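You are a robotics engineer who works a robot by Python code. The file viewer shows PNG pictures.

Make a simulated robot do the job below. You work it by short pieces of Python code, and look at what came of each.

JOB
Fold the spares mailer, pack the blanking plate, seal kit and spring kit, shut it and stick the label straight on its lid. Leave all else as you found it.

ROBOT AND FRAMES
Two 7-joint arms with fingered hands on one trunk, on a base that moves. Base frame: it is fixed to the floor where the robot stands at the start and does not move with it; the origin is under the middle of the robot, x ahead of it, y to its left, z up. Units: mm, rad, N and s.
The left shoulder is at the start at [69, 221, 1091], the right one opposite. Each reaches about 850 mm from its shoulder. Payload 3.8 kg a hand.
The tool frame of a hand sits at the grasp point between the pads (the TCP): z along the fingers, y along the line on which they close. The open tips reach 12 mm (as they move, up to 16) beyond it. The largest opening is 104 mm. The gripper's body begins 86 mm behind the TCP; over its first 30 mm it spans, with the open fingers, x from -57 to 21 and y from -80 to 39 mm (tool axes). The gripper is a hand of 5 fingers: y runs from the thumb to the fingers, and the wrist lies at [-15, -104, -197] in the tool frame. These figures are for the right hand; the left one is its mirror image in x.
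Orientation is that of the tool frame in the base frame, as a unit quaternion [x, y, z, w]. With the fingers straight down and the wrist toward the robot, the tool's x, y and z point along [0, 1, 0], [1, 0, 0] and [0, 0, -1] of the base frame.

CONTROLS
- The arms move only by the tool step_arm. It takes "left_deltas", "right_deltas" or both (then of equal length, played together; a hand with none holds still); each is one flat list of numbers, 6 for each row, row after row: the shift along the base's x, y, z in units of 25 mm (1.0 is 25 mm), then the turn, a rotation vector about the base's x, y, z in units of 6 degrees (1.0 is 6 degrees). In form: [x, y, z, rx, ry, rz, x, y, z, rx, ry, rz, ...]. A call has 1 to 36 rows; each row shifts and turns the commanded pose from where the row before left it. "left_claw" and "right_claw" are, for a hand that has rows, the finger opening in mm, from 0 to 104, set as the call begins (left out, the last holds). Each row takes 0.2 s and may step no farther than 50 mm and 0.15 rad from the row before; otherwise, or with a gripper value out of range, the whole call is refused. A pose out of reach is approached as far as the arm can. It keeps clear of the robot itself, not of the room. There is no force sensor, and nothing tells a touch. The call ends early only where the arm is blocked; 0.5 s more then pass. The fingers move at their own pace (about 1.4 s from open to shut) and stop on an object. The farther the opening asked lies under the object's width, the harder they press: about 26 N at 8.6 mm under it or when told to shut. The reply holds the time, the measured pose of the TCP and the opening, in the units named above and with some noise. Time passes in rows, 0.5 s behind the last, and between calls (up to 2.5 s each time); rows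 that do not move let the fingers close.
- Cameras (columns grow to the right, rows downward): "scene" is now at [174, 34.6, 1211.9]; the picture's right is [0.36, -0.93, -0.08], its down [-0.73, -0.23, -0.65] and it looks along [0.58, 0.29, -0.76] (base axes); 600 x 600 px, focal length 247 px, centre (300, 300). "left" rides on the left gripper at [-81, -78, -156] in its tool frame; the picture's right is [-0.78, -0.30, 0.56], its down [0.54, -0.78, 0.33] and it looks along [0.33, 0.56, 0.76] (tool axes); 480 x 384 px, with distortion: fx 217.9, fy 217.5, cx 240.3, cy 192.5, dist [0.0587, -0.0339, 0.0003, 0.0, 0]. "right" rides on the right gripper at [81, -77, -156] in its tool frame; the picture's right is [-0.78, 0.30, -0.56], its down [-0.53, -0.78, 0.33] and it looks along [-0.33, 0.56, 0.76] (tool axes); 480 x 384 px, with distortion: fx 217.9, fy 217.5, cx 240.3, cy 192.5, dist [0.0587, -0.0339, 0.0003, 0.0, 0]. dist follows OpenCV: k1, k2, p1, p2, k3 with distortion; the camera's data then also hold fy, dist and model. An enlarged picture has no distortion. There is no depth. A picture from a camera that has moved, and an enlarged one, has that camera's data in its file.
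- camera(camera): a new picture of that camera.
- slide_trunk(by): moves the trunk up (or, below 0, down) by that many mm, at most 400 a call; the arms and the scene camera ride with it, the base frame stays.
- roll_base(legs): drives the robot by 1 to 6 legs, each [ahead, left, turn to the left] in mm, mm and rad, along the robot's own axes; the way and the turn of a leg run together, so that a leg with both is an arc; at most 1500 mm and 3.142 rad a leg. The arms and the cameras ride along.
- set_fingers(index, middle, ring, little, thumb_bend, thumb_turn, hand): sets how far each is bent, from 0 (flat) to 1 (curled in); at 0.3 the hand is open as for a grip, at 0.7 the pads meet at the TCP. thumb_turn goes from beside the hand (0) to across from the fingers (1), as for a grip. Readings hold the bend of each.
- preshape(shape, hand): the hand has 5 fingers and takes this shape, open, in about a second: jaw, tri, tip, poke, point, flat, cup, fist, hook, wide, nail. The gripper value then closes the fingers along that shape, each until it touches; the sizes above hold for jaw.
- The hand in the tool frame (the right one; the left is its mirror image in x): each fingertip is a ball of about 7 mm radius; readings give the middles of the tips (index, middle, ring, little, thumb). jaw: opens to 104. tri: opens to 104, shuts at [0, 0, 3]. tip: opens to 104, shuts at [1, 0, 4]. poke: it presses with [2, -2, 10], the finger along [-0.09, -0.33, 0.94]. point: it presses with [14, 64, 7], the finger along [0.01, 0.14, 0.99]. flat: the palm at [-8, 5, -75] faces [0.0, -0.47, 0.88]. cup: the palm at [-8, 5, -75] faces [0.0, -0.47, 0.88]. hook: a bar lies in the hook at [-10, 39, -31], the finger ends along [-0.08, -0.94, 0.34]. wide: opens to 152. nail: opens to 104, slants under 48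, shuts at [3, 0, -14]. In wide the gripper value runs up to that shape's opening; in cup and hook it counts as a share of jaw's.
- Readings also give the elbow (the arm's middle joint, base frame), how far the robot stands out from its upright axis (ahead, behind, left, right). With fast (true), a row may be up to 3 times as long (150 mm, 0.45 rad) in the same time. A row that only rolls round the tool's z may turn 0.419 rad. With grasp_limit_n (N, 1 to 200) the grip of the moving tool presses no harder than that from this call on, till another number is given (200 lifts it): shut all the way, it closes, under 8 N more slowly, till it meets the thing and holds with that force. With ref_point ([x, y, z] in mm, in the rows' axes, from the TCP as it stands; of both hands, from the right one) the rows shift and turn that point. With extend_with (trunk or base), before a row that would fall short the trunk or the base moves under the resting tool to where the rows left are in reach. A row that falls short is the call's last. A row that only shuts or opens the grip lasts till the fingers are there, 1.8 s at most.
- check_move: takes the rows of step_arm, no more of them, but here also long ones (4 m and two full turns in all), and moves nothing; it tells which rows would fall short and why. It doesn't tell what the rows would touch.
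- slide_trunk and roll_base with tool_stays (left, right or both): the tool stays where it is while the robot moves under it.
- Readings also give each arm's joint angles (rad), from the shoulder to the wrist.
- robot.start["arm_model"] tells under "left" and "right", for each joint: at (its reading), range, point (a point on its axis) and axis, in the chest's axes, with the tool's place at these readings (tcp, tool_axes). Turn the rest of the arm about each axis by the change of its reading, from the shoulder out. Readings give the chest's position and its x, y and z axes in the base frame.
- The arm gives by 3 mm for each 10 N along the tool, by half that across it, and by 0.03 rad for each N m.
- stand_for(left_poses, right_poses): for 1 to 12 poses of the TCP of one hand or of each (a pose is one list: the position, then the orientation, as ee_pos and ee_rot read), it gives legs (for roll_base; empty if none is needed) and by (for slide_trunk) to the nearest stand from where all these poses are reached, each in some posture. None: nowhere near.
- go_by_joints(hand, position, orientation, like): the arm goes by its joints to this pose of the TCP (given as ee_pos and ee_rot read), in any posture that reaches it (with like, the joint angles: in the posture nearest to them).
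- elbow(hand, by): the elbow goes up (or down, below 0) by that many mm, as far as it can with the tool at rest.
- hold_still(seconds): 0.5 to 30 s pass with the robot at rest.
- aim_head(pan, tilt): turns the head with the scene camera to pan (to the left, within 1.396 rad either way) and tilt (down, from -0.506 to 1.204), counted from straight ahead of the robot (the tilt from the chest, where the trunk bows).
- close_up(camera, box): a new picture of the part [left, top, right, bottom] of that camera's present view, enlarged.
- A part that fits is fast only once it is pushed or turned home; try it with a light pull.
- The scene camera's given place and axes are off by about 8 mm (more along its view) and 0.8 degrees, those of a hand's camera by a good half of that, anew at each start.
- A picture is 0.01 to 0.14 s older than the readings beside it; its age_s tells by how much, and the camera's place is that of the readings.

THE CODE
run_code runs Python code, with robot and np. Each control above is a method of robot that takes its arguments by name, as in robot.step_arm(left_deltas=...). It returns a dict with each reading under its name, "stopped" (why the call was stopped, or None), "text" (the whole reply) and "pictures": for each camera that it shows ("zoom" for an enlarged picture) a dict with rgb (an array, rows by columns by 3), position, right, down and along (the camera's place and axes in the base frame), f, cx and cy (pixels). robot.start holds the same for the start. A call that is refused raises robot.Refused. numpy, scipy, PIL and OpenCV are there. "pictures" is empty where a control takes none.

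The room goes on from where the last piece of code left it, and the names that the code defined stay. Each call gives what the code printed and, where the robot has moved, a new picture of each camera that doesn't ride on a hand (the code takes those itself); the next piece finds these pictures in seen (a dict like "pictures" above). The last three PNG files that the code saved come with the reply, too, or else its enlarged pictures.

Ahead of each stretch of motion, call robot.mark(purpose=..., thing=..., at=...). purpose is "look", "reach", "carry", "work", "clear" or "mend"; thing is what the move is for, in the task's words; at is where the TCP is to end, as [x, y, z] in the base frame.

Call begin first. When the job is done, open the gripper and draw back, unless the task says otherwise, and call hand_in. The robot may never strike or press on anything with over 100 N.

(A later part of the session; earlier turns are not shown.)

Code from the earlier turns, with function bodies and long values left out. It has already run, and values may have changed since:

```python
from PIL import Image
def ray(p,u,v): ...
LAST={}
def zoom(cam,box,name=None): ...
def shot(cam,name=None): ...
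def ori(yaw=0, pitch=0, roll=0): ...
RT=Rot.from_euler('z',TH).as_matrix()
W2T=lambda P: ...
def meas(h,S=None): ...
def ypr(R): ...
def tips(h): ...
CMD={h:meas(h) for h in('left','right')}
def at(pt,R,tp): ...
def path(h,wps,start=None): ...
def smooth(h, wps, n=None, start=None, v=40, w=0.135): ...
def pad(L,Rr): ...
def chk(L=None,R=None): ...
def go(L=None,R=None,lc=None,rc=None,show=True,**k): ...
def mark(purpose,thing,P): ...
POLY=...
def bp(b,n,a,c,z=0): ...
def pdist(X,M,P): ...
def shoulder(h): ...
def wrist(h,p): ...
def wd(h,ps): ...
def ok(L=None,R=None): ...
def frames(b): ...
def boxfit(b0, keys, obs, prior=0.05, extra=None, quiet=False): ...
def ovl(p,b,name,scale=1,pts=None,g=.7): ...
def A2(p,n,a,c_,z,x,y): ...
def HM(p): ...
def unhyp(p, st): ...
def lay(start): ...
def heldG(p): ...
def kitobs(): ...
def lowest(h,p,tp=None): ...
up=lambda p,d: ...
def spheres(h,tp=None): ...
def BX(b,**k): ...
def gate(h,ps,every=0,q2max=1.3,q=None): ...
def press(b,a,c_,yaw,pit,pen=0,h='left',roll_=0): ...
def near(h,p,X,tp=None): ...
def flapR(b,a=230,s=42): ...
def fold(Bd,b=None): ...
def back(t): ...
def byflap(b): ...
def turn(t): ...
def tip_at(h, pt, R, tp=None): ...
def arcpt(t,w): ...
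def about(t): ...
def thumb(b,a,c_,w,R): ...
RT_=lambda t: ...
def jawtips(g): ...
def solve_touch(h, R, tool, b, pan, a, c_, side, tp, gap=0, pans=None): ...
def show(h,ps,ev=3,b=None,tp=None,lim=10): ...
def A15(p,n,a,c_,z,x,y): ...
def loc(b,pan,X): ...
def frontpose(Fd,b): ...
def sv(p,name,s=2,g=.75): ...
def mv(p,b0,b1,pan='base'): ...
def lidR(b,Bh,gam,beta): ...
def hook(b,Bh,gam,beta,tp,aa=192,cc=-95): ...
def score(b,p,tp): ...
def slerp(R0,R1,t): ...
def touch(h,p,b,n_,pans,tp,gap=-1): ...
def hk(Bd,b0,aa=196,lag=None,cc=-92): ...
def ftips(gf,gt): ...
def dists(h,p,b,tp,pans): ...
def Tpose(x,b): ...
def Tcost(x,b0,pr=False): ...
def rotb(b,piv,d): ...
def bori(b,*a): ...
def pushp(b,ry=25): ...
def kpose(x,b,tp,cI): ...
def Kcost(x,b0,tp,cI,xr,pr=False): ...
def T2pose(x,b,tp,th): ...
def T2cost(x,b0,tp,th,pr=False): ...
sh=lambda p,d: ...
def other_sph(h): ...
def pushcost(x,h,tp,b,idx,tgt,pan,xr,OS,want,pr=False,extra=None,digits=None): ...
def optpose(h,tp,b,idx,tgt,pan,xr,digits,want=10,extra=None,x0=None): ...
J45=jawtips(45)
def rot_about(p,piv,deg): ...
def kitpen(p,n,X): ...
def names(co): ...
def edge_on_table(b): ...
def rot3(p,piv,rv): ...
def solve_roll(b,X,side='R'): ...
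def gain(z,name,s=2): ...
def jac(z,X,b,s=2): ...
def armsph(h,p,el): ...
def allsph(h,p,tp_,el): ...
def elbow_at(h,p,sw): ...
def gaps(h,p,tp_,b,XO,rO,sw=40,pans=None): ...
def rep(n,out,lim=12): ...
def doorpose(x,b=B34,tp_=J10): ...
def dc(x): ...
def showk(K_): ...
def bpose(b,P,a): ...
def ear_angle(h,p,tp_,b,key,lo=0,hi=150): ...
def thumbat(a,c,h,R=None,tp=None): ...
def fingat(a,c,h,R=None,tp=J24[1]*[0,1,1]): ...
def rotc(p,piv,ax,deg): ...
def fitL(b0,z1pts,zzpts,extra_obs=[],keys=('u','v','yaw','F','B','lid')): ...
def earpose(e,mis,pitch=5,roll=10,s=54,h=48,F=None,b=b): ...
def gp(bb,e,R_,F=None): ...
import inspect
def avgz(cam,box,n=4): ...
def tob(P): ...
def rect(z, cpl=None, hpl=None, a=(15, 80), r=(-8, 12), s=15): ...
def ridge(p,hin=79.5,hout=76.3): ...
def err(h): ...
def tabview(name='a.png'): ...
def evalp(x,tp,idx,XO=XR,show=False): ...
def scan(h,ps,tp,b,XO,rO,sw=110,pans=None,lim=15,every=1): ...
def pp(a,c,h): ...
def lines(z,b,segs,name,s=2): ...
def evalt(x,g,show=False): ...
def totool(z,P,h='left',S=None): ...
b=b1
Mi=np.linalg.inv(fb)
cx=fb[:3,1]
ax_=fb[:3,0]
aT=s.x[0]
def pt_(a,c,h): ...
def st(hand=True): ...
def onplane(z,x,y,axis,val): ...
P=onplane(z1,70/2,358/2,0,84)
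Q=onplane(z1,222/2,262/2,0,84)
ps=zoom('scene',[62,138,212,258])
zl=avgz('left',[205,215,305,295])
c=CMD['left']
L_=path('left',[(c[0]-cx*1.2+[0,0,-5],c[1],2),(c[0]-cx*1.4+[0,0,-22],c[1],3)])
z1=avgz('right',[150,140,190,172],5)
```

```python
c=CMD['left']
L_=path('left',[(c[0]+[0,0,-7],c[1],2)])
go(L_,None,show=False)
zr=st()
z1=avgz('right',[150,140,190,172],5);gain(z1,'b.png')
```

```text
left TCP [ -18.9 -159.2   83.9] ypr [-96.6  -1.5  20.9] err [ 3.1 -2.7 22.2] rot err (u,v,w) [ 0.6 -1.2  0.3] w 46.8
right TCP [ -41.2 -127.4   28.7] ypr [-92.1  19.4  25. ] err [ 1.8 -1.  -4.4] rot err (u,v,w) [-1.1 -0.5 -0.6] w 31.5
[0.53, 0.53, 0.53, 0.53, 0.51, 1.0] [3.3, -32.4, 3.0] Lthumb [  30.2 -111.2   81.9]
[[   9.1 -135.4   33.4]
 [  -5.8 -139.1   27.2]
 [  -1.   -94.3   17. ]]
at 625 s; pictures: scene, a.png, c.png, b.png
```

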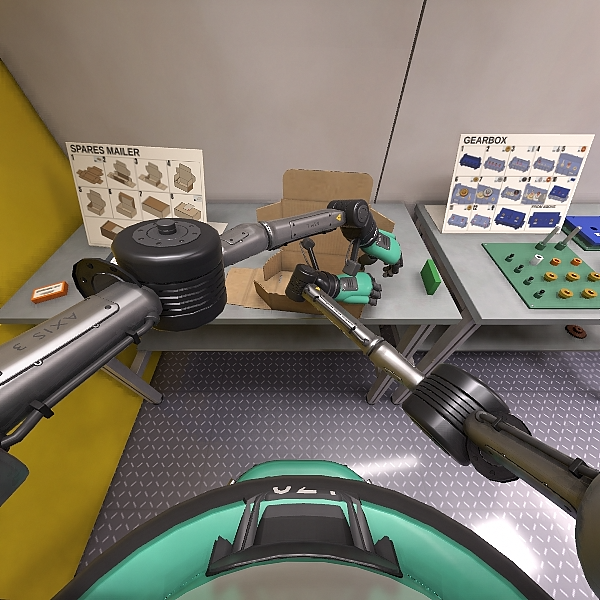

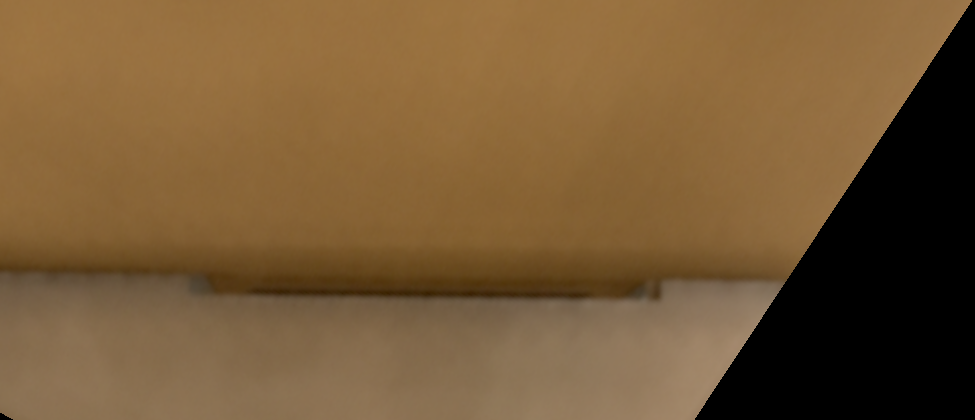

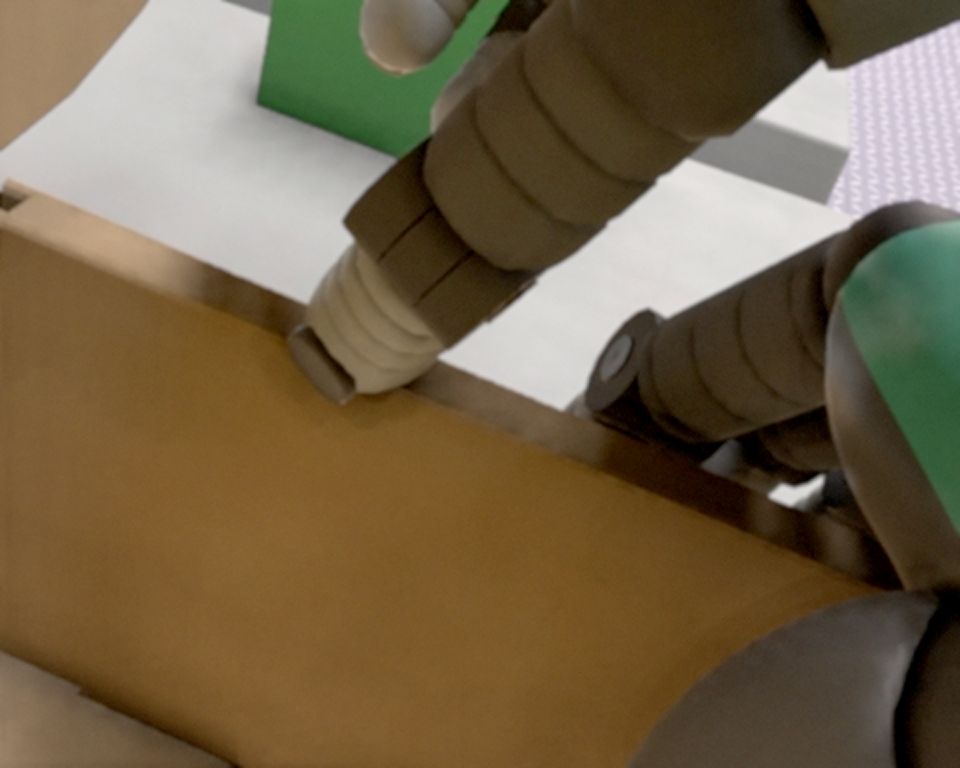

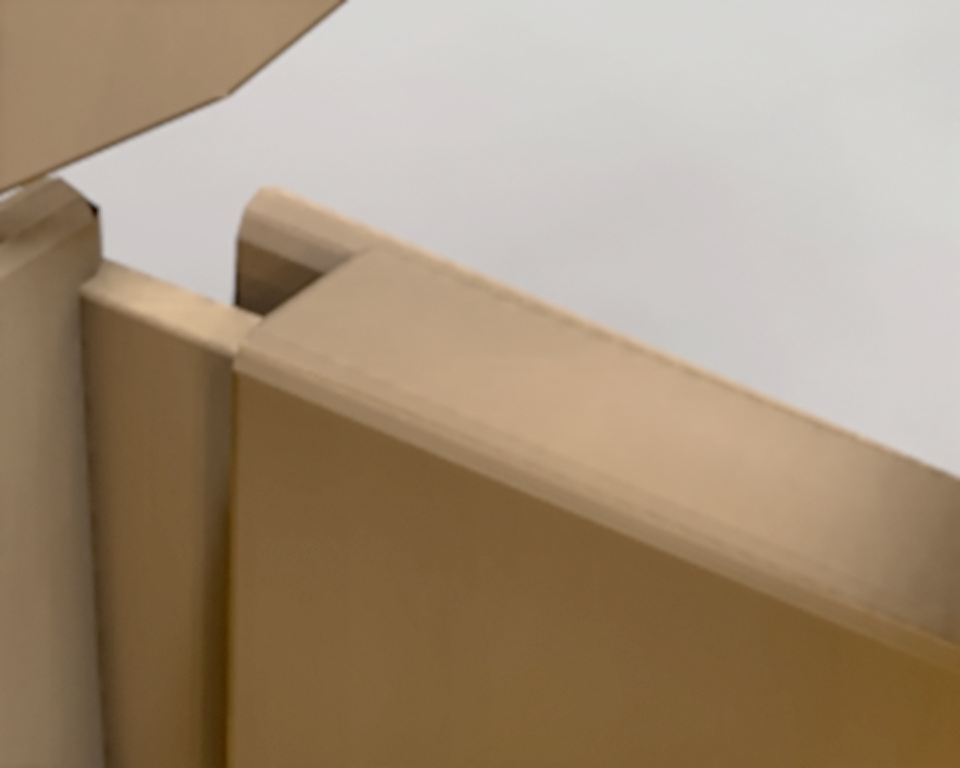

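```python
b.update(sR=90,iR=90,F=84.5,B=84,eFL=43,eBL=57)
zz=zoom('scene',[170,170,430,430]);ovl(zz,b,'a.png',2)
print(LAST['left_joint angles'],LAST['right_joint angles'])
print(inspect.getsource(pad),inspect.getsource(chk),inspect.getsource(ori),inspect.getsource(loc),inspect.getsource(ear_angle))
print(POLY['F'])
```

```text
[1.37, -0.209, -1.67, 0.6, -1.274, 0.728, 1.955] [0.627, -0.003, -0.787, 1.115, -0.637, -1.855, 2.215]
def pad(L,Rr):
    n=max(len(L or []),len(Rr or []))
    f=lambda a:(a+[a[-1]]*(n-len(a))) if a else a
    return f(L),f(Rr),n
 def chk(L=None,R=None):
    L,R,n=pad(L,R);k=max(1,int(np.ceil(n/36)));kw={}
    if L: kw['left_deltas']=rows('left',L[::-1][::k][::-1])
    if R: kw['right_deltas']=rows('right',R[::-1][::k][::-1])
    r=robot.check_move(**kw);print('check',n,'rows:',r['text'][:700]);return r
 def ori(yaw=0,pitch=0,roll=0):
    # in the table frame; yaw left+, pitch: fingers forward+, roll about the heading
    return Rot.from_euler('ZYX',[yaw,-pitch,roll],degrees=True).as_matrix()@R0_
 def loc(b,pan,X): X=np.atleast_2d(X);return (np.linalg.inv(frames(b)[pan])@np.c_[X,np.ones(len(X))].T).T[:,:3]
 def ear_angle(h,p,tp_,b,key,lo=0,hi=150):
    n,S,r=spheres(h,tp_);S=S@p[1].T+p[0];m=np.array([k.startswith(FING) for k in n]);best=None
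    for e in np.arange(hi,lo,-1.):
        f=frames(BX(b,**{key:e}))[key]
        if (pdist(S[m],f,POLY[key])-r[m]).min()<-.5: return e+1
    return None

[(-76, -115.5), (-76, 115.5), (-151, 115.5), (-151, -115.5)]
at 625 s; pictures: a.png
```

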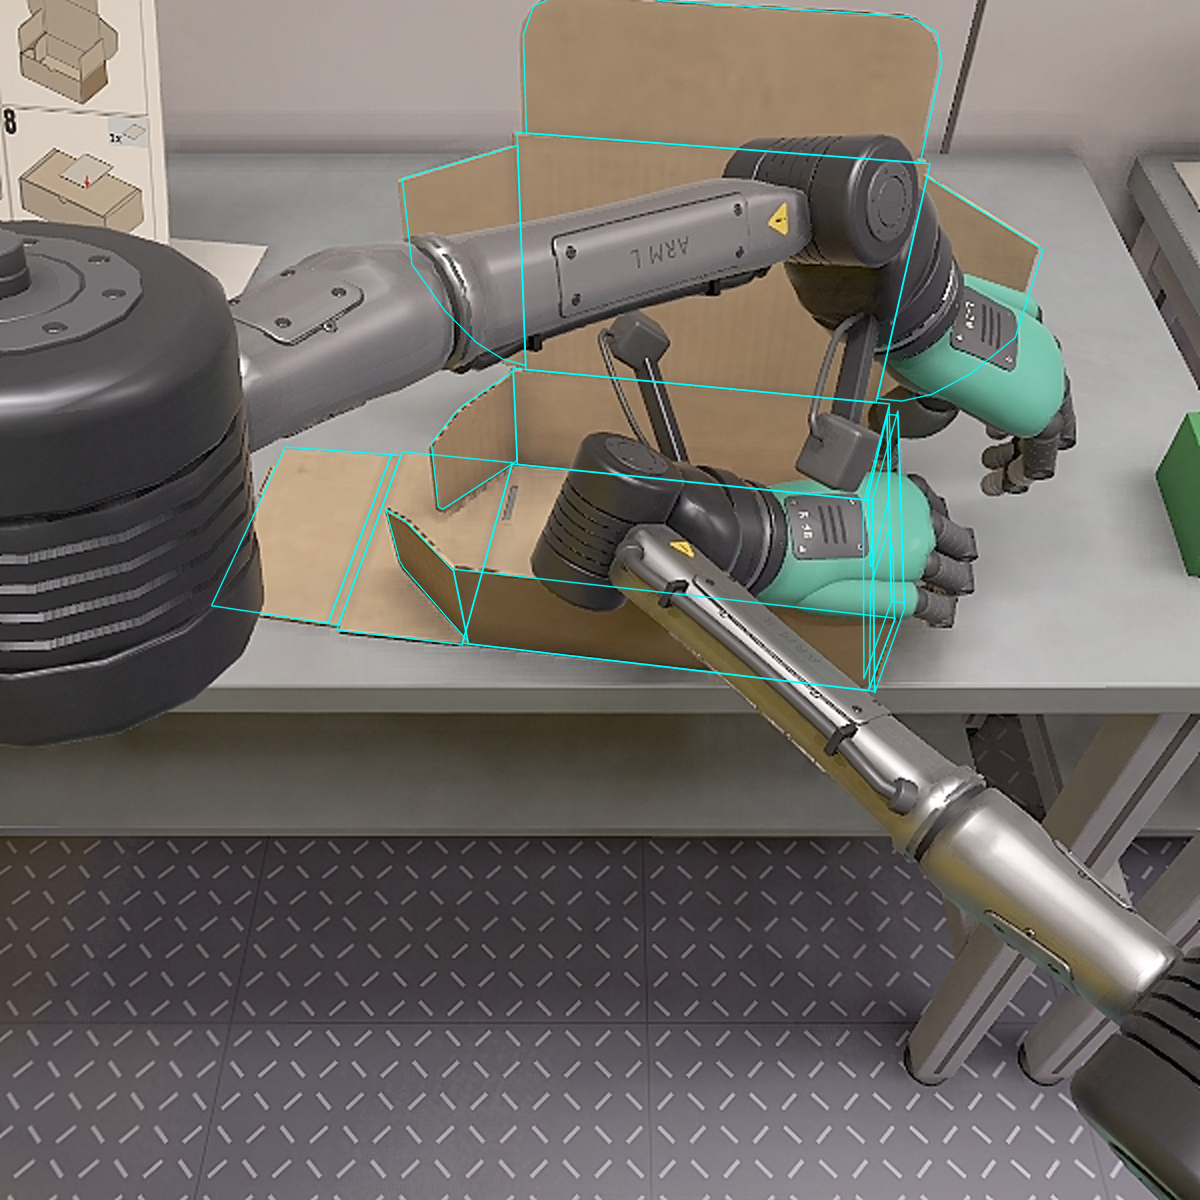

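```python
c=CMD['left'];eL=np.array([2,-2,3.]);eR=np.array([3,-1,-4.8])
def offs(W,e): return [(w[0]-e,w[1]) for w in W]
L_=path('left',[(c[0]+[0,0,24],c[1],1)])
W=[bpose(b,(14,-130,175),(-87,0,17)),bpose(b,(0,-60,250),(-85,0,12)),bpose(b,(-15,100,245),(-86,4,6)),bpose(b,(-24,205,150),(-88,8,2)),bpose(b,(-26,225,75),(-90,10,0))]
L_+=smooth('left',offs(W,eL),start=L_[-1],v=42)
pR=meas('right');nR,XR,rR=allsph('right',pR,np.array(LAST['right_fingertips']),W2T(LAST['right_elbow']))
scan('left',[(p[0]+eL,p[1]) for p in L_],J45,b,XR,rR,pans=['lid','dR','dL','B','tuck','eFL','eBL'],lim=22)
qL,_=gate('left',L_,every=4)
cr=CMD['right'];G0=bpose(b,(-80,-25,48),(0,5,0))
W=[(pR[0]+[0,0,50],pR[1]),bpose(b,(-20,-95,125),(-62,14,15)),bpose(b,(-70,-40,130),(-18,7,4)),bpose(b,(-84,-25,100),(0,5,0))]
R_=smooth('right',offs(W,eR),v=36,w=.14)
k0=8;R_=[cr]*k0+R_
Lp,Rp_,n=pad(L_,R_)
for i in range(k0,n):
    pl=(Lp[i][0]+eL,Lp[i][1]);_,XL,rL=allsph('left',pl,J45,elbow_at('left',pl,110))
    pr=(Rp_[i][0]+eR,Rp_[i][1]);nn,out=gaps('right',pr,jawtips(31),b,XL,rL,sw=40,pans=['F','oR','iR','lid','dR']);print(i,tob(pr[0])[0].round(),ypr(pr[1]).round(),rep(nn,out,25))
qR,_=gate('right',R_[k0:],every=3);ok(L_,R_)
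```

```text
0 [  26. -143.   88.] [-97.  -1.  20.] 611.0 {'dR': ('littletip', 9.5), 'other': ('thumb', 15.9)}
1 [  20. -140.  131.] [-96.  -0.  18.] 598.0 {'dR': ('littletip', 5.6)}
2 [  15. -132.  169.] [-95.  -0.  17.] 588.0 {'dR': ('littletip', 15.1)}
3 [  10. -115.  206.] [-94.   0.  15.] 580.0 {}
4 [  4. -84. 241.] [-94.   0.  13.] 569.0 {}
5 [ -1. -50. 250.] [-93.   0.  12.] 560.0 {}
6 [ -6. -10. 249.] [-93.   1.  10.] 553.0 {}
7 [ -9.  33. 248.] [-94.   2.   8.] 548.0 {}
8 [-13.  76. 246.] [-94.   3.   7.] 549.0 {}
9 [-16. 113. 243.] [-94.   4.   6.] 552.0 {}
10 [-19. 148. 222.] [-95.   6.   4.] 559.0 {}
11 [-22. 180. 189.] [-95.   7.   3.] 569.0 {}
12 [-24. 203. 153.] [-96.   8.   2.] 582.0 {}
13 [-25. 217. 117.] [-97.   9.   1.] 598.0 {}
14 [-26. 225.  75.] [-98.  10.   0.] 616.0 {}
   0 [ 137.  -19. -166.   62. -126.   74.  194.] elbow [-300.  168.  349.] wd [609.]
   4 [ 166.   12. -161.  105. -120.   95.  226.] elbow [-279.  257.  432.] wd [566.]
   8 [ 161.   51. -152.  120. -104.  114.  205.] elbow [-302.  368.  420.] wd [546.]
   12 [ 141.   61. -148.   93.  -90.  132.  163.] elbow [-320.  396.  371.] wd [581.]
   14 [ 130.   42. -147.   50.  -86.  144.  134.] elbow [-306.  346.  336.] wd [615.]
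left end q [ 130.   42. -147.   50.  -86.  144.  134.] bad []
8 [   1. -115.   66.] [-92.  19.  25.] {'oR': ('indextip', 7.4), 'iR': ('thumbtip', 10.6), 'other': ('cam', -1.0)}
9 [  -2. -114.   91.] [-87.  19.  23.] {'oR': ('middletip', 16.0), 'iR': ('thumbtip', 13.1), 'other': ('cam', 11.4)}
10 [  -9. -106.  112.] [-79.  17.  19.] {}
11 [-18. -97. 124.] [-72.  14.  16.] {}
12 [-27. -88. 126.] [-63.  14.  13.] {}
13 [-36. -78. 128.] [-55.  13.  11.] {}
14 [-46. -67. 129.] [-47.  11.   9.] {}
15 [-56. -56. 130.] [-39.  10.   7.] {}
16 [-64. -46. 130.] [-32.   8.   5.] {}
17 [-72. -38. 129.] [-24.   7.   3.] {}
18 [-78. -31. 118.] [-16.   6.   2.] {}
19 [-84. -25. 100.] [-8.  5. -0.] {'F': ('thumbtip', 22.9)}
   0 [  63.    2.  -77.  126.  -65. -194.  211.] elbow [-391. -175.  189.] wd [537.]
   3 [  61.   12.  -74.  163.  -52. -197.  170.] elbow [-396. -206.  184.] wd [470.]
   6 [  60.   25.  -81.  183.  -29. -189.  146.] elbow [-401. -241.  186.] wd [425.]
   9 [  60.   33.  -83.  196.   -6. -178.  120.] elbow [-404. -263.  190.] wd [397.]
   11 [  58.   40.  -87.  196.    5. -161.  103.] elbow [-412. -282.  190.] wd [395.]
right end q [  58.   40.  -87.  196.    5. -161.  103.] bad []
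check 20 rows: every row is in reach
left fingertips at the last pose, as now bent (base frame): [[577.0, 129.0, 928.0], [594.0, 132.0, 928.0], [610.0, 135.0, 932.0], [625.0, 138.0, 944.0], [575.0, 190.0, 918.0]]
right fingertips at the last pose, as now bent (base frame): [[588.0, -87.0, 949.0], [591.0, -104.0, 949.0], [594.0, -121.0, 953.0], [600.0, -135.0, 965.0], [545.0, -102.0, 945.0]]
at 625 s; pictures: scene
```

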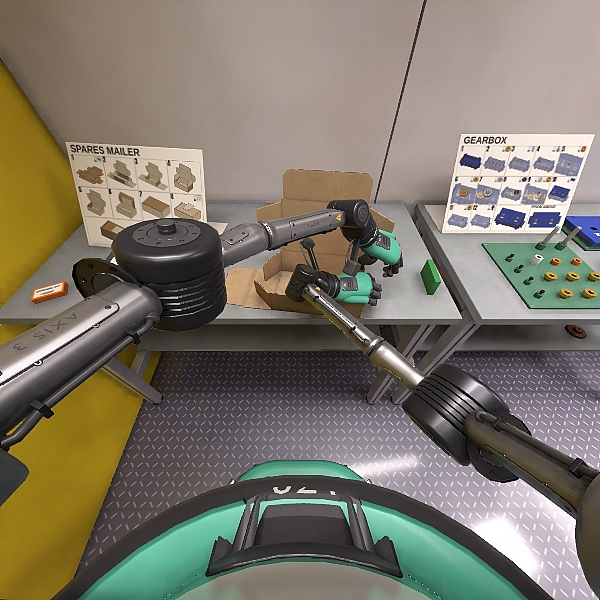

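```python
def Lkey(bb,g,T,pitch,roll,yaw=-88,a=-32):
    # left pose that puts the thumb ball at (a,T[0],T[1]) of the box
    tp=jawtips(g);return at(bp(bb,'base',a,T[0],T[1]),bori(bb,yaw,pitch,roll),tp[4]*[-1,1,1])
bP=BX(b,u=-20,v=-30,yaw=5,roll=0)
keys=[('sal0',20,bpose(bP,(-26,222,32),(-90,10,0))),('sal1',20,bpose(bP,(-18,78,30),(-90,10,0))),
 ('out',45,Lkey(bP,45,(345,50),50,5,-80)),('K0',45,Lkey(bP,45,(248,42),55,5,-85)),('K1',45,Lkey(bP,45,(185,66),55,8)),('K2',45,Lkey(bP,45,(128,58),55,10)),('K3',45,Lkey(bP,45,(128,48),25,14)),('K4',24,Lkey(bP,24,(128,40),8,18)),('K5',8,Lkey(bP,8,(128,33),3,18))]
S=shoulder('left');print(S,shoulder('right'))
for nm,g,p in keys:
    W_=wrist('left',p);print(nm,p[0].round(),'wrist',W_.round(),[round(np.linalg.norm(W_-S-d)) for d in([0,0,0],[60,0,0],[60,0,-50],[60,60,-50])])
Rq=bori(bP,90,-3,-20);pq=at(bp(bP,'base',42,113,84),Rq,J45[4]);W_=wrist('right',pq);print('Rpress',W_.round(),[round(np.linalg.norm(W_-shoulder('right')-d)) for d in([0,0,0],[60,0,0],[60,0,-50],[60,60,-50])])
pq=bpose(bP,(-80,-25,48),(0,5,0));W_=wrist('right',pq);print('RF',W_.round(),[round(np.linalg.norm(W_-shoulder('right')-d)) for d in([0,0,0],[60,0,0],[60,0,-50],[60,60,-50])])
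```

```text
[-572.1  252.6  417.3] [-573.  -189.6  418. ]
sal0 [-65. 189.  34.] wrist [-62. 327. 210.] [555, 501, 482, 477]
sal1 [-45.  46.  32.] wrist [-42. 184. 208.] [574, 520, 501, 513]
out [-78. 294.  77.] wrist [-136.  504.  124.] [583, 539, 514, 487]
K0 [-71. 199.  70.] wrist [-112.  417.   98.] [584, 538, 510, 494]
K1 [-66. 136.  94.] wrist [-106.  355.  122.] [561, 513, 485, 476]
K2 [-62.  79.  86.] wrist [-108.  297.  113.] [557, 508, 479, 478]
K3 [-60.  68.  65.] wrist [-115.  240.  197.] [508, 454, 432, 438]
K4 [-62.  75.  47.] wrist [-124.  199.  223.] [492, 438, 418, 430]
K5 [-62.  83.  38.] wrist [-123.  191.  224.] [493, 439, 419, 432]
Rpress [-37.  18. 282.] [591, 537, 527, 506]
RF [-217.  -87.  237.] [412, 362, 339, 326]
at 625 s; pictures: none, as the robot has not moved
```

```python
c=CMD['left'];sal0=keys[0][2]
L_=path('left',[(c[0]+[0,0,24],c[1],1)])
W=[bpose(b,(13,-130,175),(-87,0,17)),bpose(b,(-2,-60,250),(-85,0,12)),bpose(b,(-25,100,245),(-82,4,6)),(sal0[0]+[0,-5,130],sal0[1]),(sal0[0]+[0,0,80],sal0[1])]
L_+=smooth('left',offs(W,eL),start=L_[-1],v=42)
W=[(pR[0]+[0,0,50],pR[1]),bpose(b,(-20,-95,125),(-62,14,15)),bpose(b,(-70,-40,130),(-18,7,4)),bpose(b,(-86,-25,100),(0,5,0)),bpose(b,(-81,-25,48),(0,5,0))]
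R0=smooth('right',offs(W,eR),v=36,w=.14)
k0=10;R_=[cr]*k0+R0
Lp,Rp_,n=pad(L_,R_)
for i in range(k0,n):
    pl=(Lp[i][0]+eL,Lp[i][1]);_,XL,rL=allsph('left',pl,J45,elbow_at('left',pl,110))
    pr=(Rp_[i][0]+eR,Rp_[i][1]);nn,out=gaps('right',pr,jawtips(31),b,XL,rL,sw=40,pans=['F','oR','iR','lid','dR']);r_=rep(nn,out,20)
    if r_: print(i,r_)
ok(L_,R_)
mark('clear','mailer: right wall',L_[-1][0])
go(L_[:k0],None,show=False)
z1=avgz('right',[165,190,245,254],3);Image.fromarray(rect(z1,hpl=1.35,r=(-128,-100))[::-1]).save('a.png')
z2=avgz('right',[150,140,190,172],4);gain(z2,'b.png')
zz=zoom('scene',[170,170,430,430]);ovl(zz,b,'c.png',2)
```

```text
10 {'oR': ('indextip', 7.4), 'iR': ('thumbtip', 10.6)}
11 {'oR': ('middletip', 15.2), 'iR': ('thumbtip', 12.3)}
22 {'F': ('middletip', 14.2)}
23 {'F': ('indextip', 13.6)}
check 24 rows: every row is in reach
left fingertips at the last pose, as now bent (base frame): [[549.0, 92.0, 965.0], [564.0, 99.0, 965.0], [580.0, 106.0, 969.0], [593.0, 112.0, 981.0], [533.0, 151.0, 954.0]]
right fingertips at the last pose, as now bent (base frame): [[591.0, -87.0, 898.0], [594.0, -103.0, 897.0], [597.0, -120.0, 902.0], [603.0, -134.0, 914.0], [548.0, -101.0, 894.0]]
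at 628 s; pictures: scene, a.png, b.png, c.png
```

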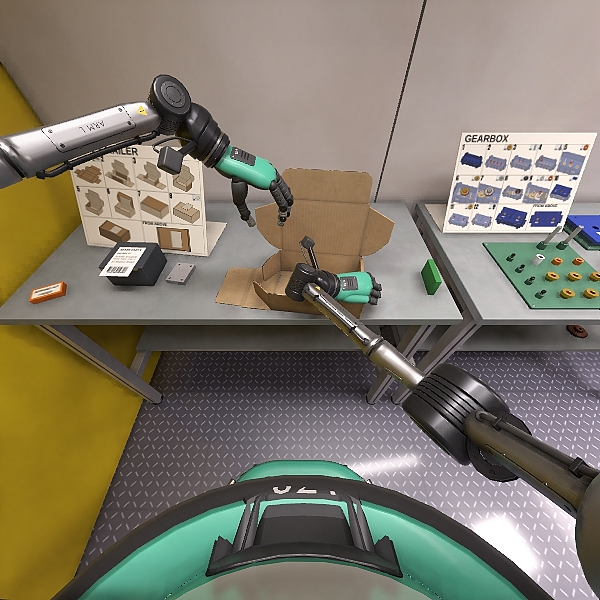

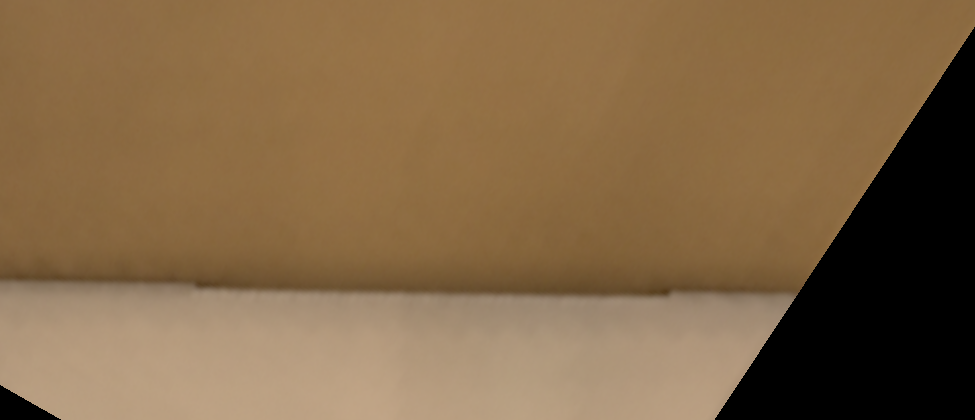

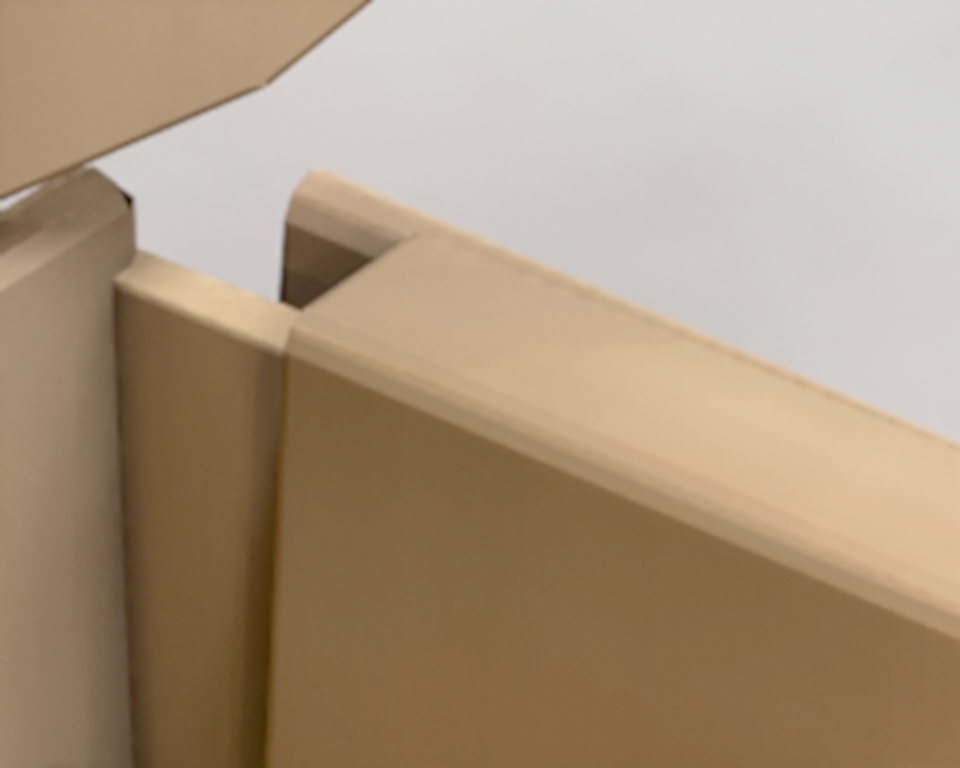

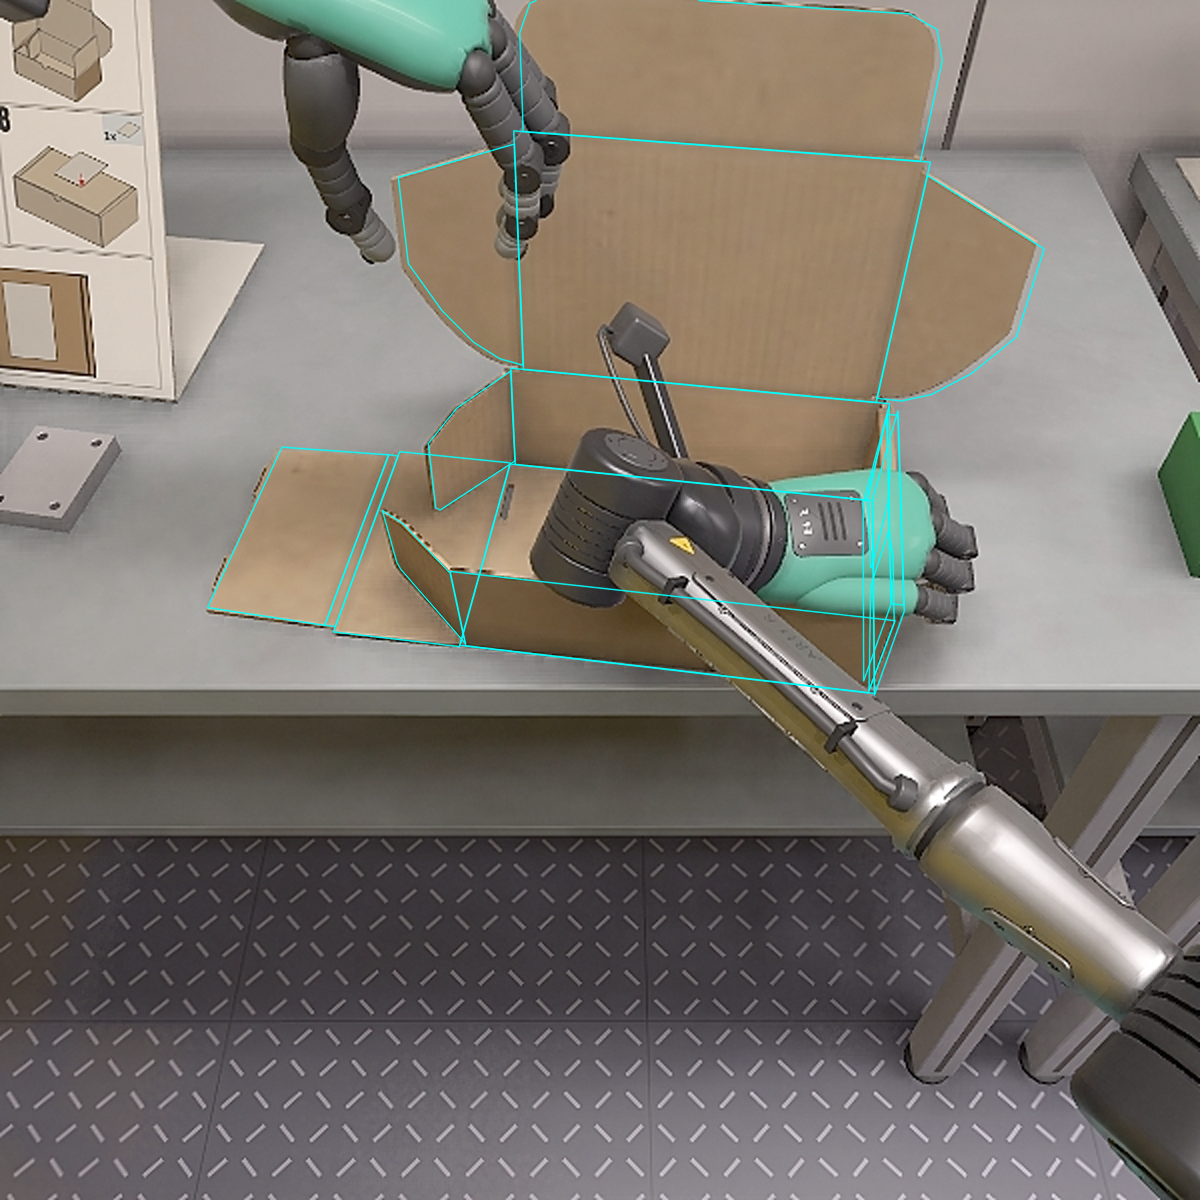

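```python
mark('reach','mailer: front wall',R0[-1][0]+eR)
go(L_[k0:],R0,lc=20,show=False)
err('right');err('left');print(tob(tips('right')).round(1))
zz=zoom('scene',[170,170,430,430]);ovl(zz,b,'c.png',2)
pr=shot('right');ovl(pr,b,'b.png',2)
```

```text
right TCP [-109.2  -25.5   49. ] ypr [-8.5  6.2  0.1] err [ 2.9  0.  -5.2] rot err (u,v,w) [-0.1 -1.2 -0.4] w 31.5
left TCP [-65.5 190.2 113.2] ypr [-85.3  10.2  -0. ] err [ 1.8 -0.7  2.7] rot err (u,v,w) [-0.2  0.  -0.3] w 21.0
[[ -59.4  -18.6   45.9]
 [ -59.7  -35.2   46.4]
 [ -58.3  -52.    49.1]
 [ -58.9  -67.9   63.6]
 [-104.3  -24.2   42.2]]
at 632 s; pictures: scene, c.png, b.png
```

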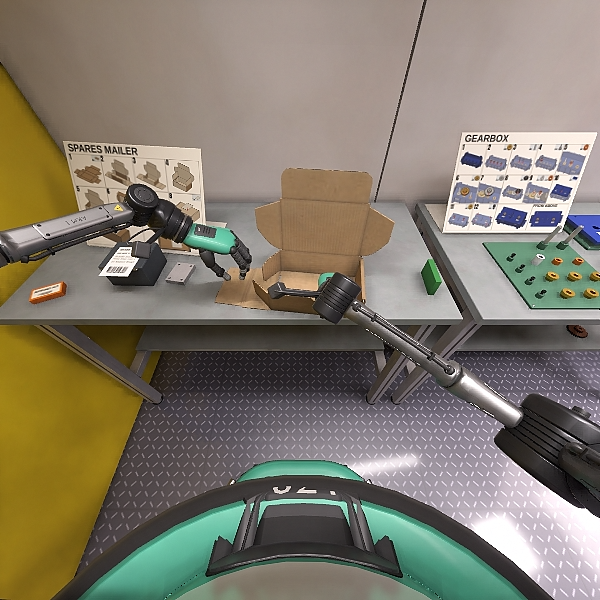

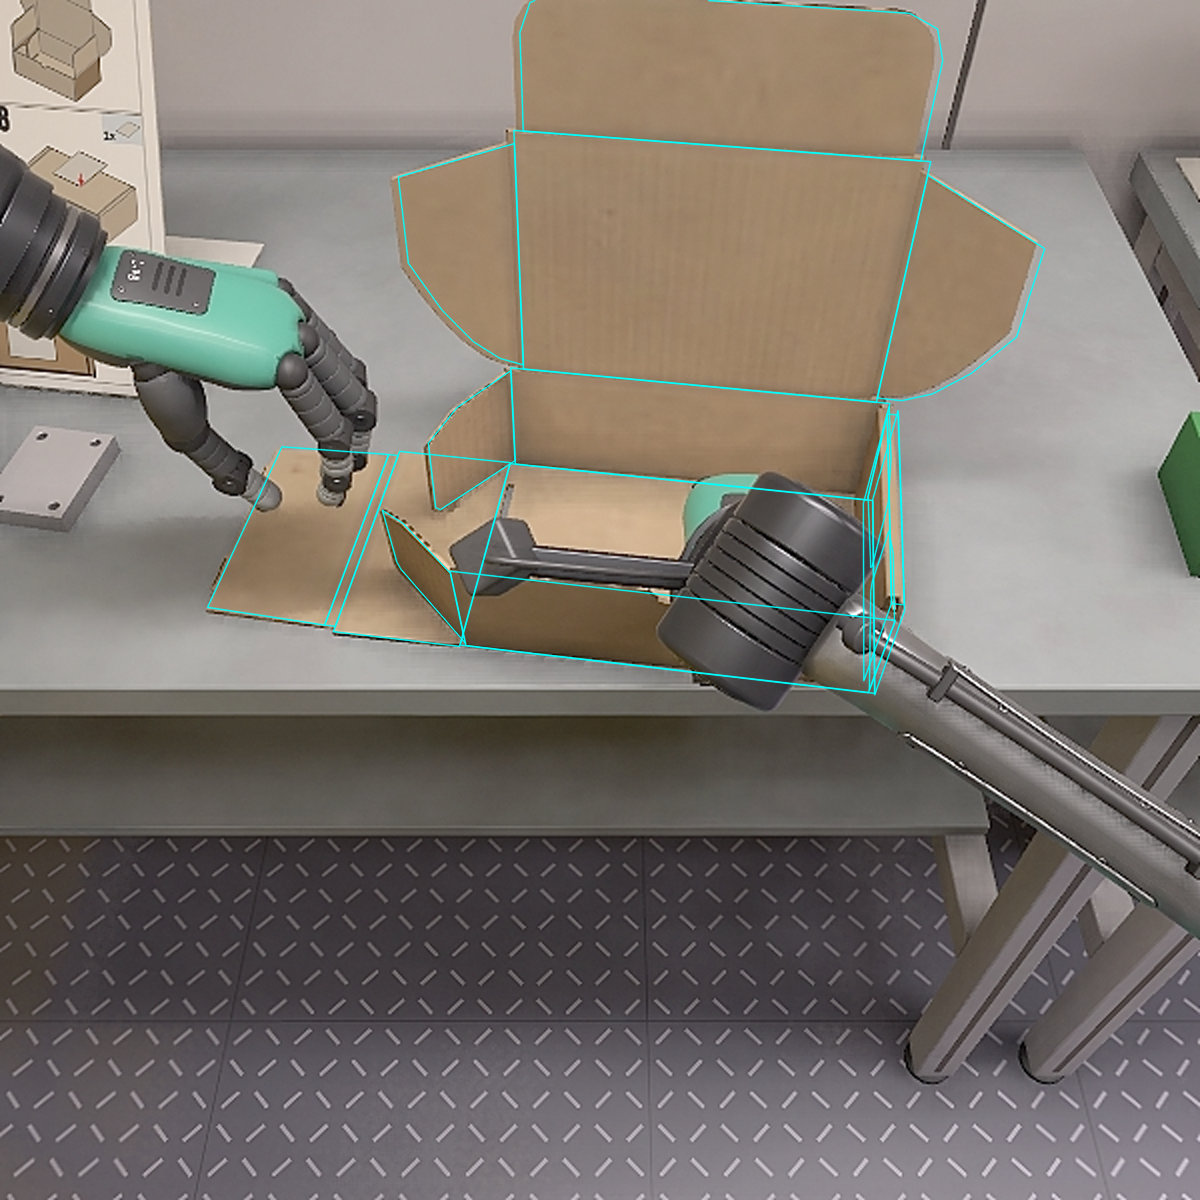

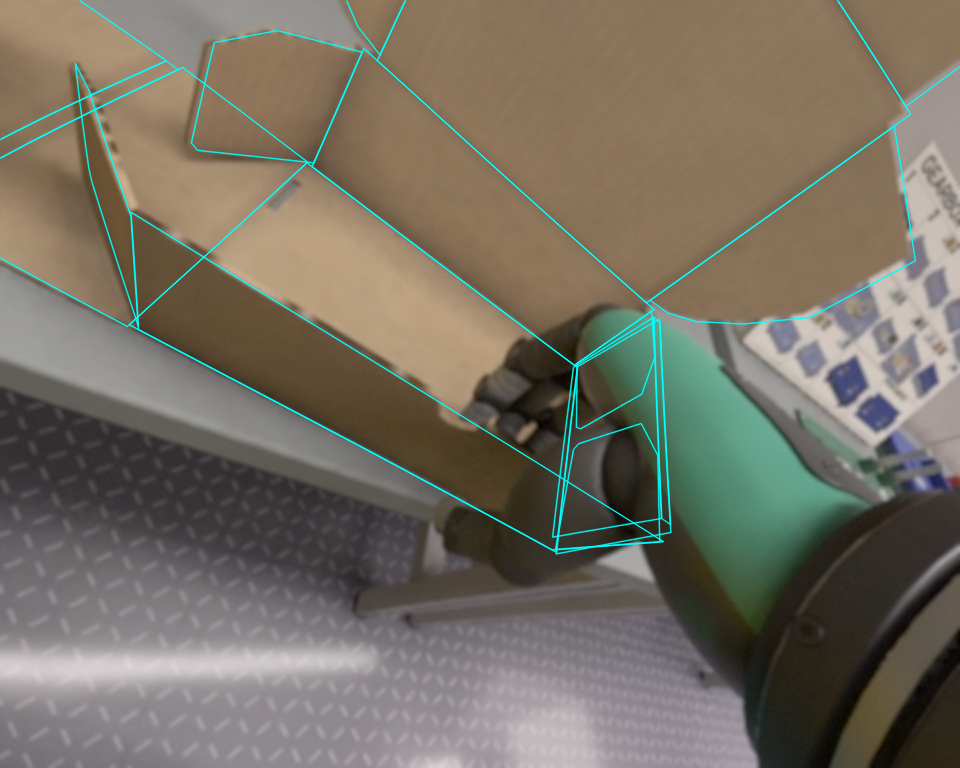

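```python
cr=CMD['right'];tg=mv(cr,b,bP)
R_=[cr]*3+path('right',[(tg[0],tg[1],4)])
mark('work','mailer: square it on the bench',tg[0]+eR)
go(None,R_,rc=0,grasp_limit_n=20,show=False)
err('right');print(LAST['right_fingertips'])
zz=zoom('scene',[170,170,430,430]);ovl(zz,bP,'c.png',2)
pr=shot('right');ovl(pr,bP,'b.png',2);pl=shot('left');ovl(pl,bP,'a.png',2)
```

```text
right TCP [-99.4 -62.2  48.1] ypr [4.6 6.6 0.2] err [ 2.3 -0.6 -6.2] rot err (u,v,w) [ 0.5 -1.6 -0.4] w 0.0
[[6.4, 3.2, 3.8], [-12.2, 2.6, 2.4], [-27.0, 2.9, -0.1], [-42.5, 0.8, -12.4], [0.9, -9.4, 1.7]]
at 635 s; pictures: scene, c.png, b.png, a.png
```

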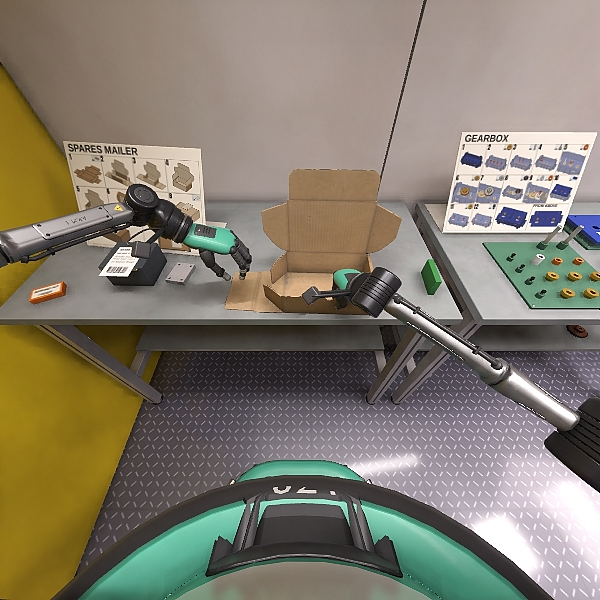

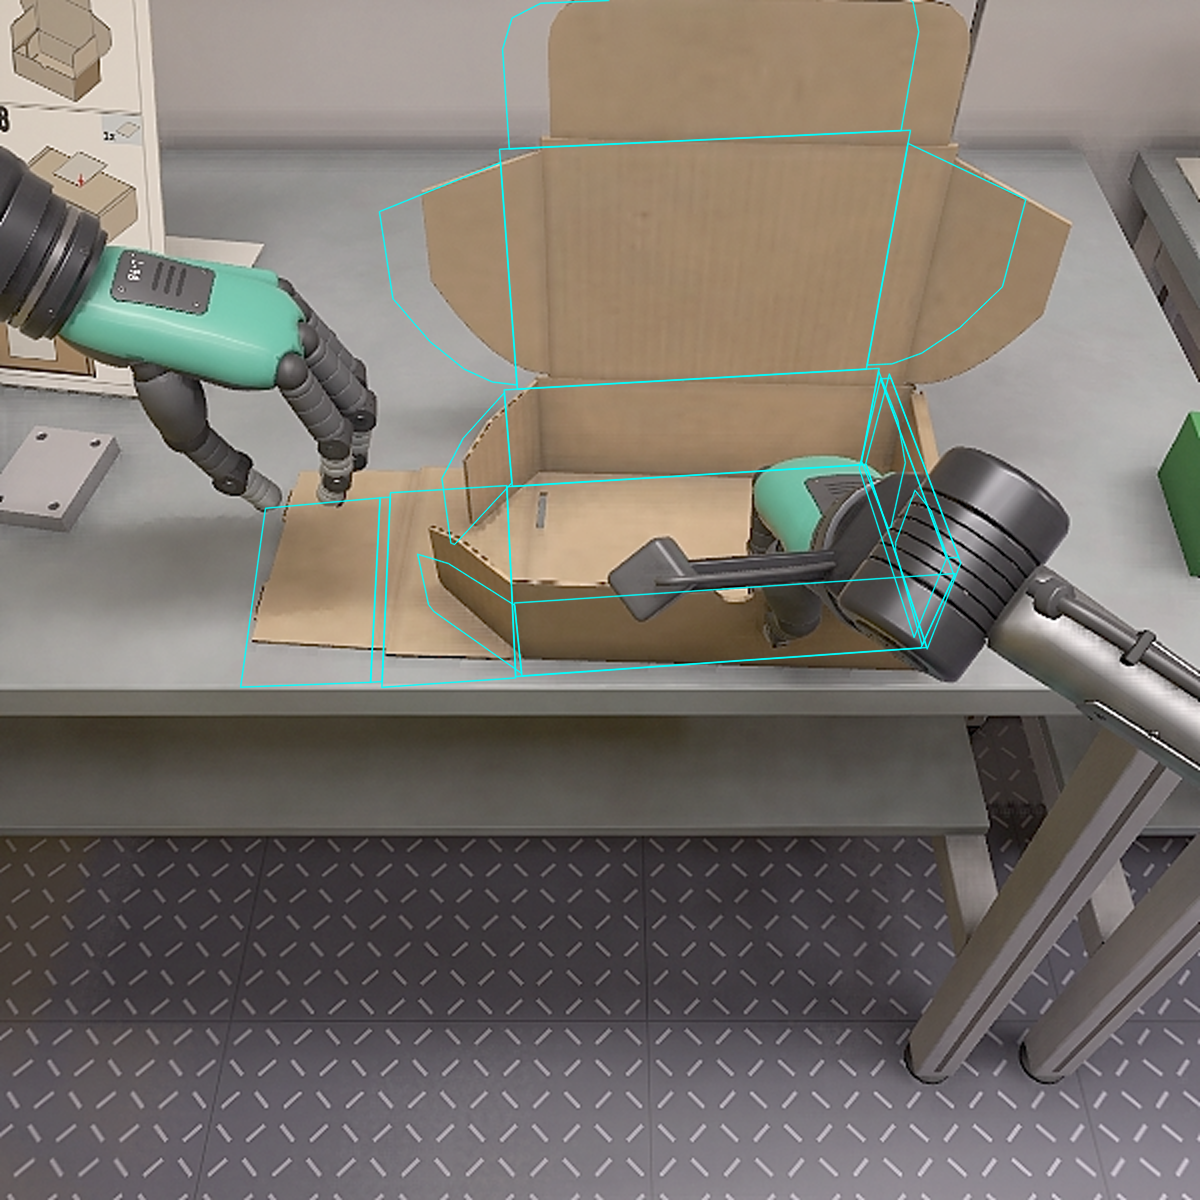

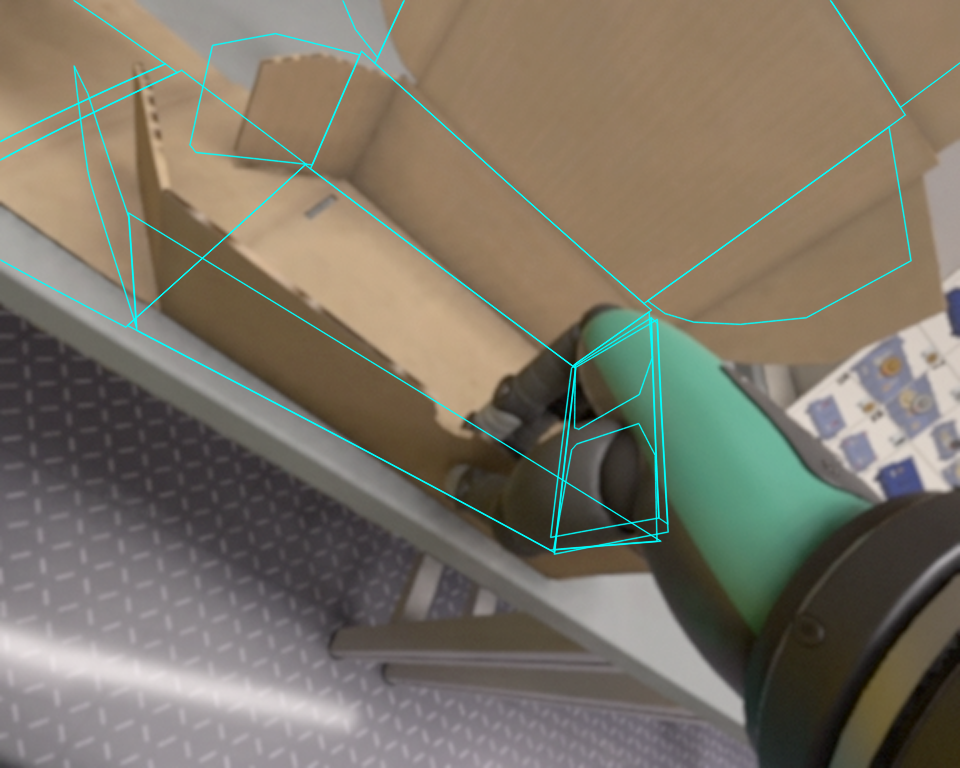

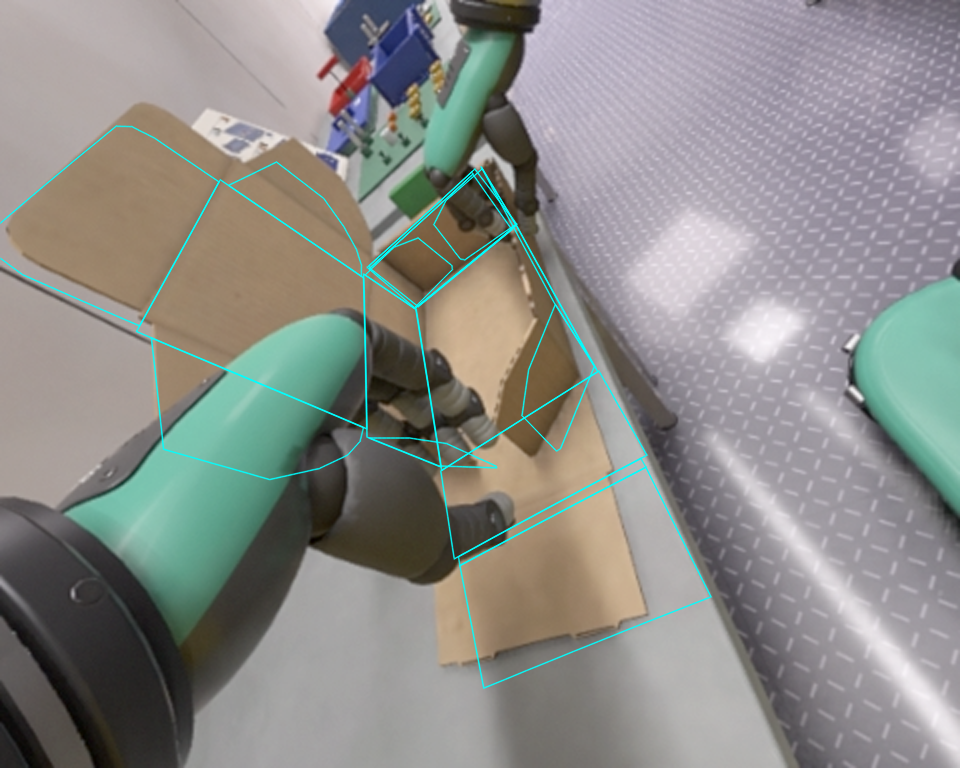

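```python
o=[]
A2(zz,'oL',-77,194.5,0,383,654);A2(zz,'iL',-70,274,0,252,641);A2(zz,'iL',70,274,0,300,471);A2(zz,'F',-79,115.5,0,515,657);A2(zz,'F',-149,115.5,0,511,584)
A2(zz,'eFL',-133,186.5,0,431,528);A2(zz,'eBL',133,186.5,0,464,456);A2(zz,'B',149,115.5,0,538,378);A2(zz,'dL',268,173.5,0,422,191)
A2(zz,'dR',268,-173.5,0,1071,224);A2(zz,'lid',299,-107.5,0,954,146);A2(zz,'lid',299,107.5,0,543,138)
A2(pl,'iL',-70,274,0,648,614);A2(pl,'iL',70,274,0,441,665);A2(pl,'eFL',-133,186.5,0,496,420);A2(pr,'eFL',-133,186.5,0,137,65);A2(pr,'eBL',133,186.5,0,261,63);A2(pr,'F',-149,115.5,0,165,188)
b=boxfit(BX(bP,yaw=-2),['u','v','yaw','F','B','lid','dR','dL','eFL','eBL','roll','oL'],o)
fb=frames(b)['base'];Mi=np.linalg.inv(fb);cx=fb[:3,1];ax_=fb[:3,0]
print(tob(tips('right')).round(1))
J20=jawtips(20)
def doors(p,tp,st):
    n,S,r=spheres('left',tp);S=S@p[1].T+p[0];out=[]
    for k,e in zip(('eFL','eBL'),st):
        while e<175:
            d=pdist(S,frames(BX(b,**{k:e}))[k],POLY[k])-r
            if d.min()>-.3: break
            e+=1
        out.append((e,n[d.argmin()] if d.min()<1 else '-'))
    return out
def simdoors(ps):
    st=[b['eFL'],b['eBL']];mx=list(st)
    for p,q in zip(ps,ps[1:]):
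        for t in(.25,.5,.75,1):
            x=(p[0]*(1-t)+q[0]*t,slerp(p[1],q[1],t));r=doors(x,J20,[max(s-6,m/2,s0) for s,m,s0 in zip(st,mx,(b['eFL'],b['eBL']))]);st=[r[0][0],r[1][0]];mx=np.maximum(mx,st)
        print(tob(q[0])[0].round(),[(round(e),k) for e,k in r],wd('left',[q])[0])
    print(mx)
o_=(-90,10,0)
ps=[bpose(b,x,o_) for x in[(-28,222,32),(-28,195,30),(-27,170,30),(-22,145,30),(-18,120,30),(-18,100,30),(-24,85,30),(-32,74,30),(-18,74,30),(-4,76,30),(-14,100,30),(-18,130,32),(-20,165,36)]]
simdoors(ps)
```

```text
{'u': -22.3, 'v': -39.0, 'yaw': -2.2, 'F': 87.0, 'B': 84.3, 'lid': -0.1, 'dR': 19.3, 'dL': -0.7, 'eFL': 43.3, 'eBL': 57.5, 'roll': 0.0, 'oL': 0.4}
res [1.  0.9 0.3 3.  1.2 0.3 1.6 1.  0.1 0.7 1.7 1.  0.8 1.3 3.4 0.4 1.7 1.6]
[[-73.3 -19.3  43.2]
 [-71.9 -37.9  44.5]
 [-70.1 -52.6  46.9]
 [-71.7 -68.4  58.9]
 [-85.3 -26.3  43.8]]
[-28. 195.  30.] [(58, 'middle'), (57, '-')] 584.0
[-27. 170.  30.] [(79, 'middle'), (74, 'little')] 583.0
[-22. 145.  30.] [(106, 'index'), (101, 'ring')] 586.0
[-18. 120.  30.] [(127, 'index'), (120, 'little')] 590.0
[-18. 100.  30.] [(139, 'index'), (134, 'little')] 591.0
[-24.  85.  30.] [(147, 'index'), (131, 'littletip')] 586.0
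[-32.  74.  30.] [(154, 'index'), (107, '-')] 580.0
[-18.  74.  30.] [(138, 'indextip'), (83, '-')] 593.0
[-4. 76. 30.] [(114, '-'), (67, '-')] 606.0
[-14. 100.  30.] [(96, 'thumbtip'), (67, '-')] 595.0
[-18. 130.  32.] [(77, '-'), (67, '-')] 589.0
[-20. 165.  36.] [(93, '-'), (88, '-')] 587.0
[154.3 134.5]
at 635 s; pictures: none, as the robot has not moved
```

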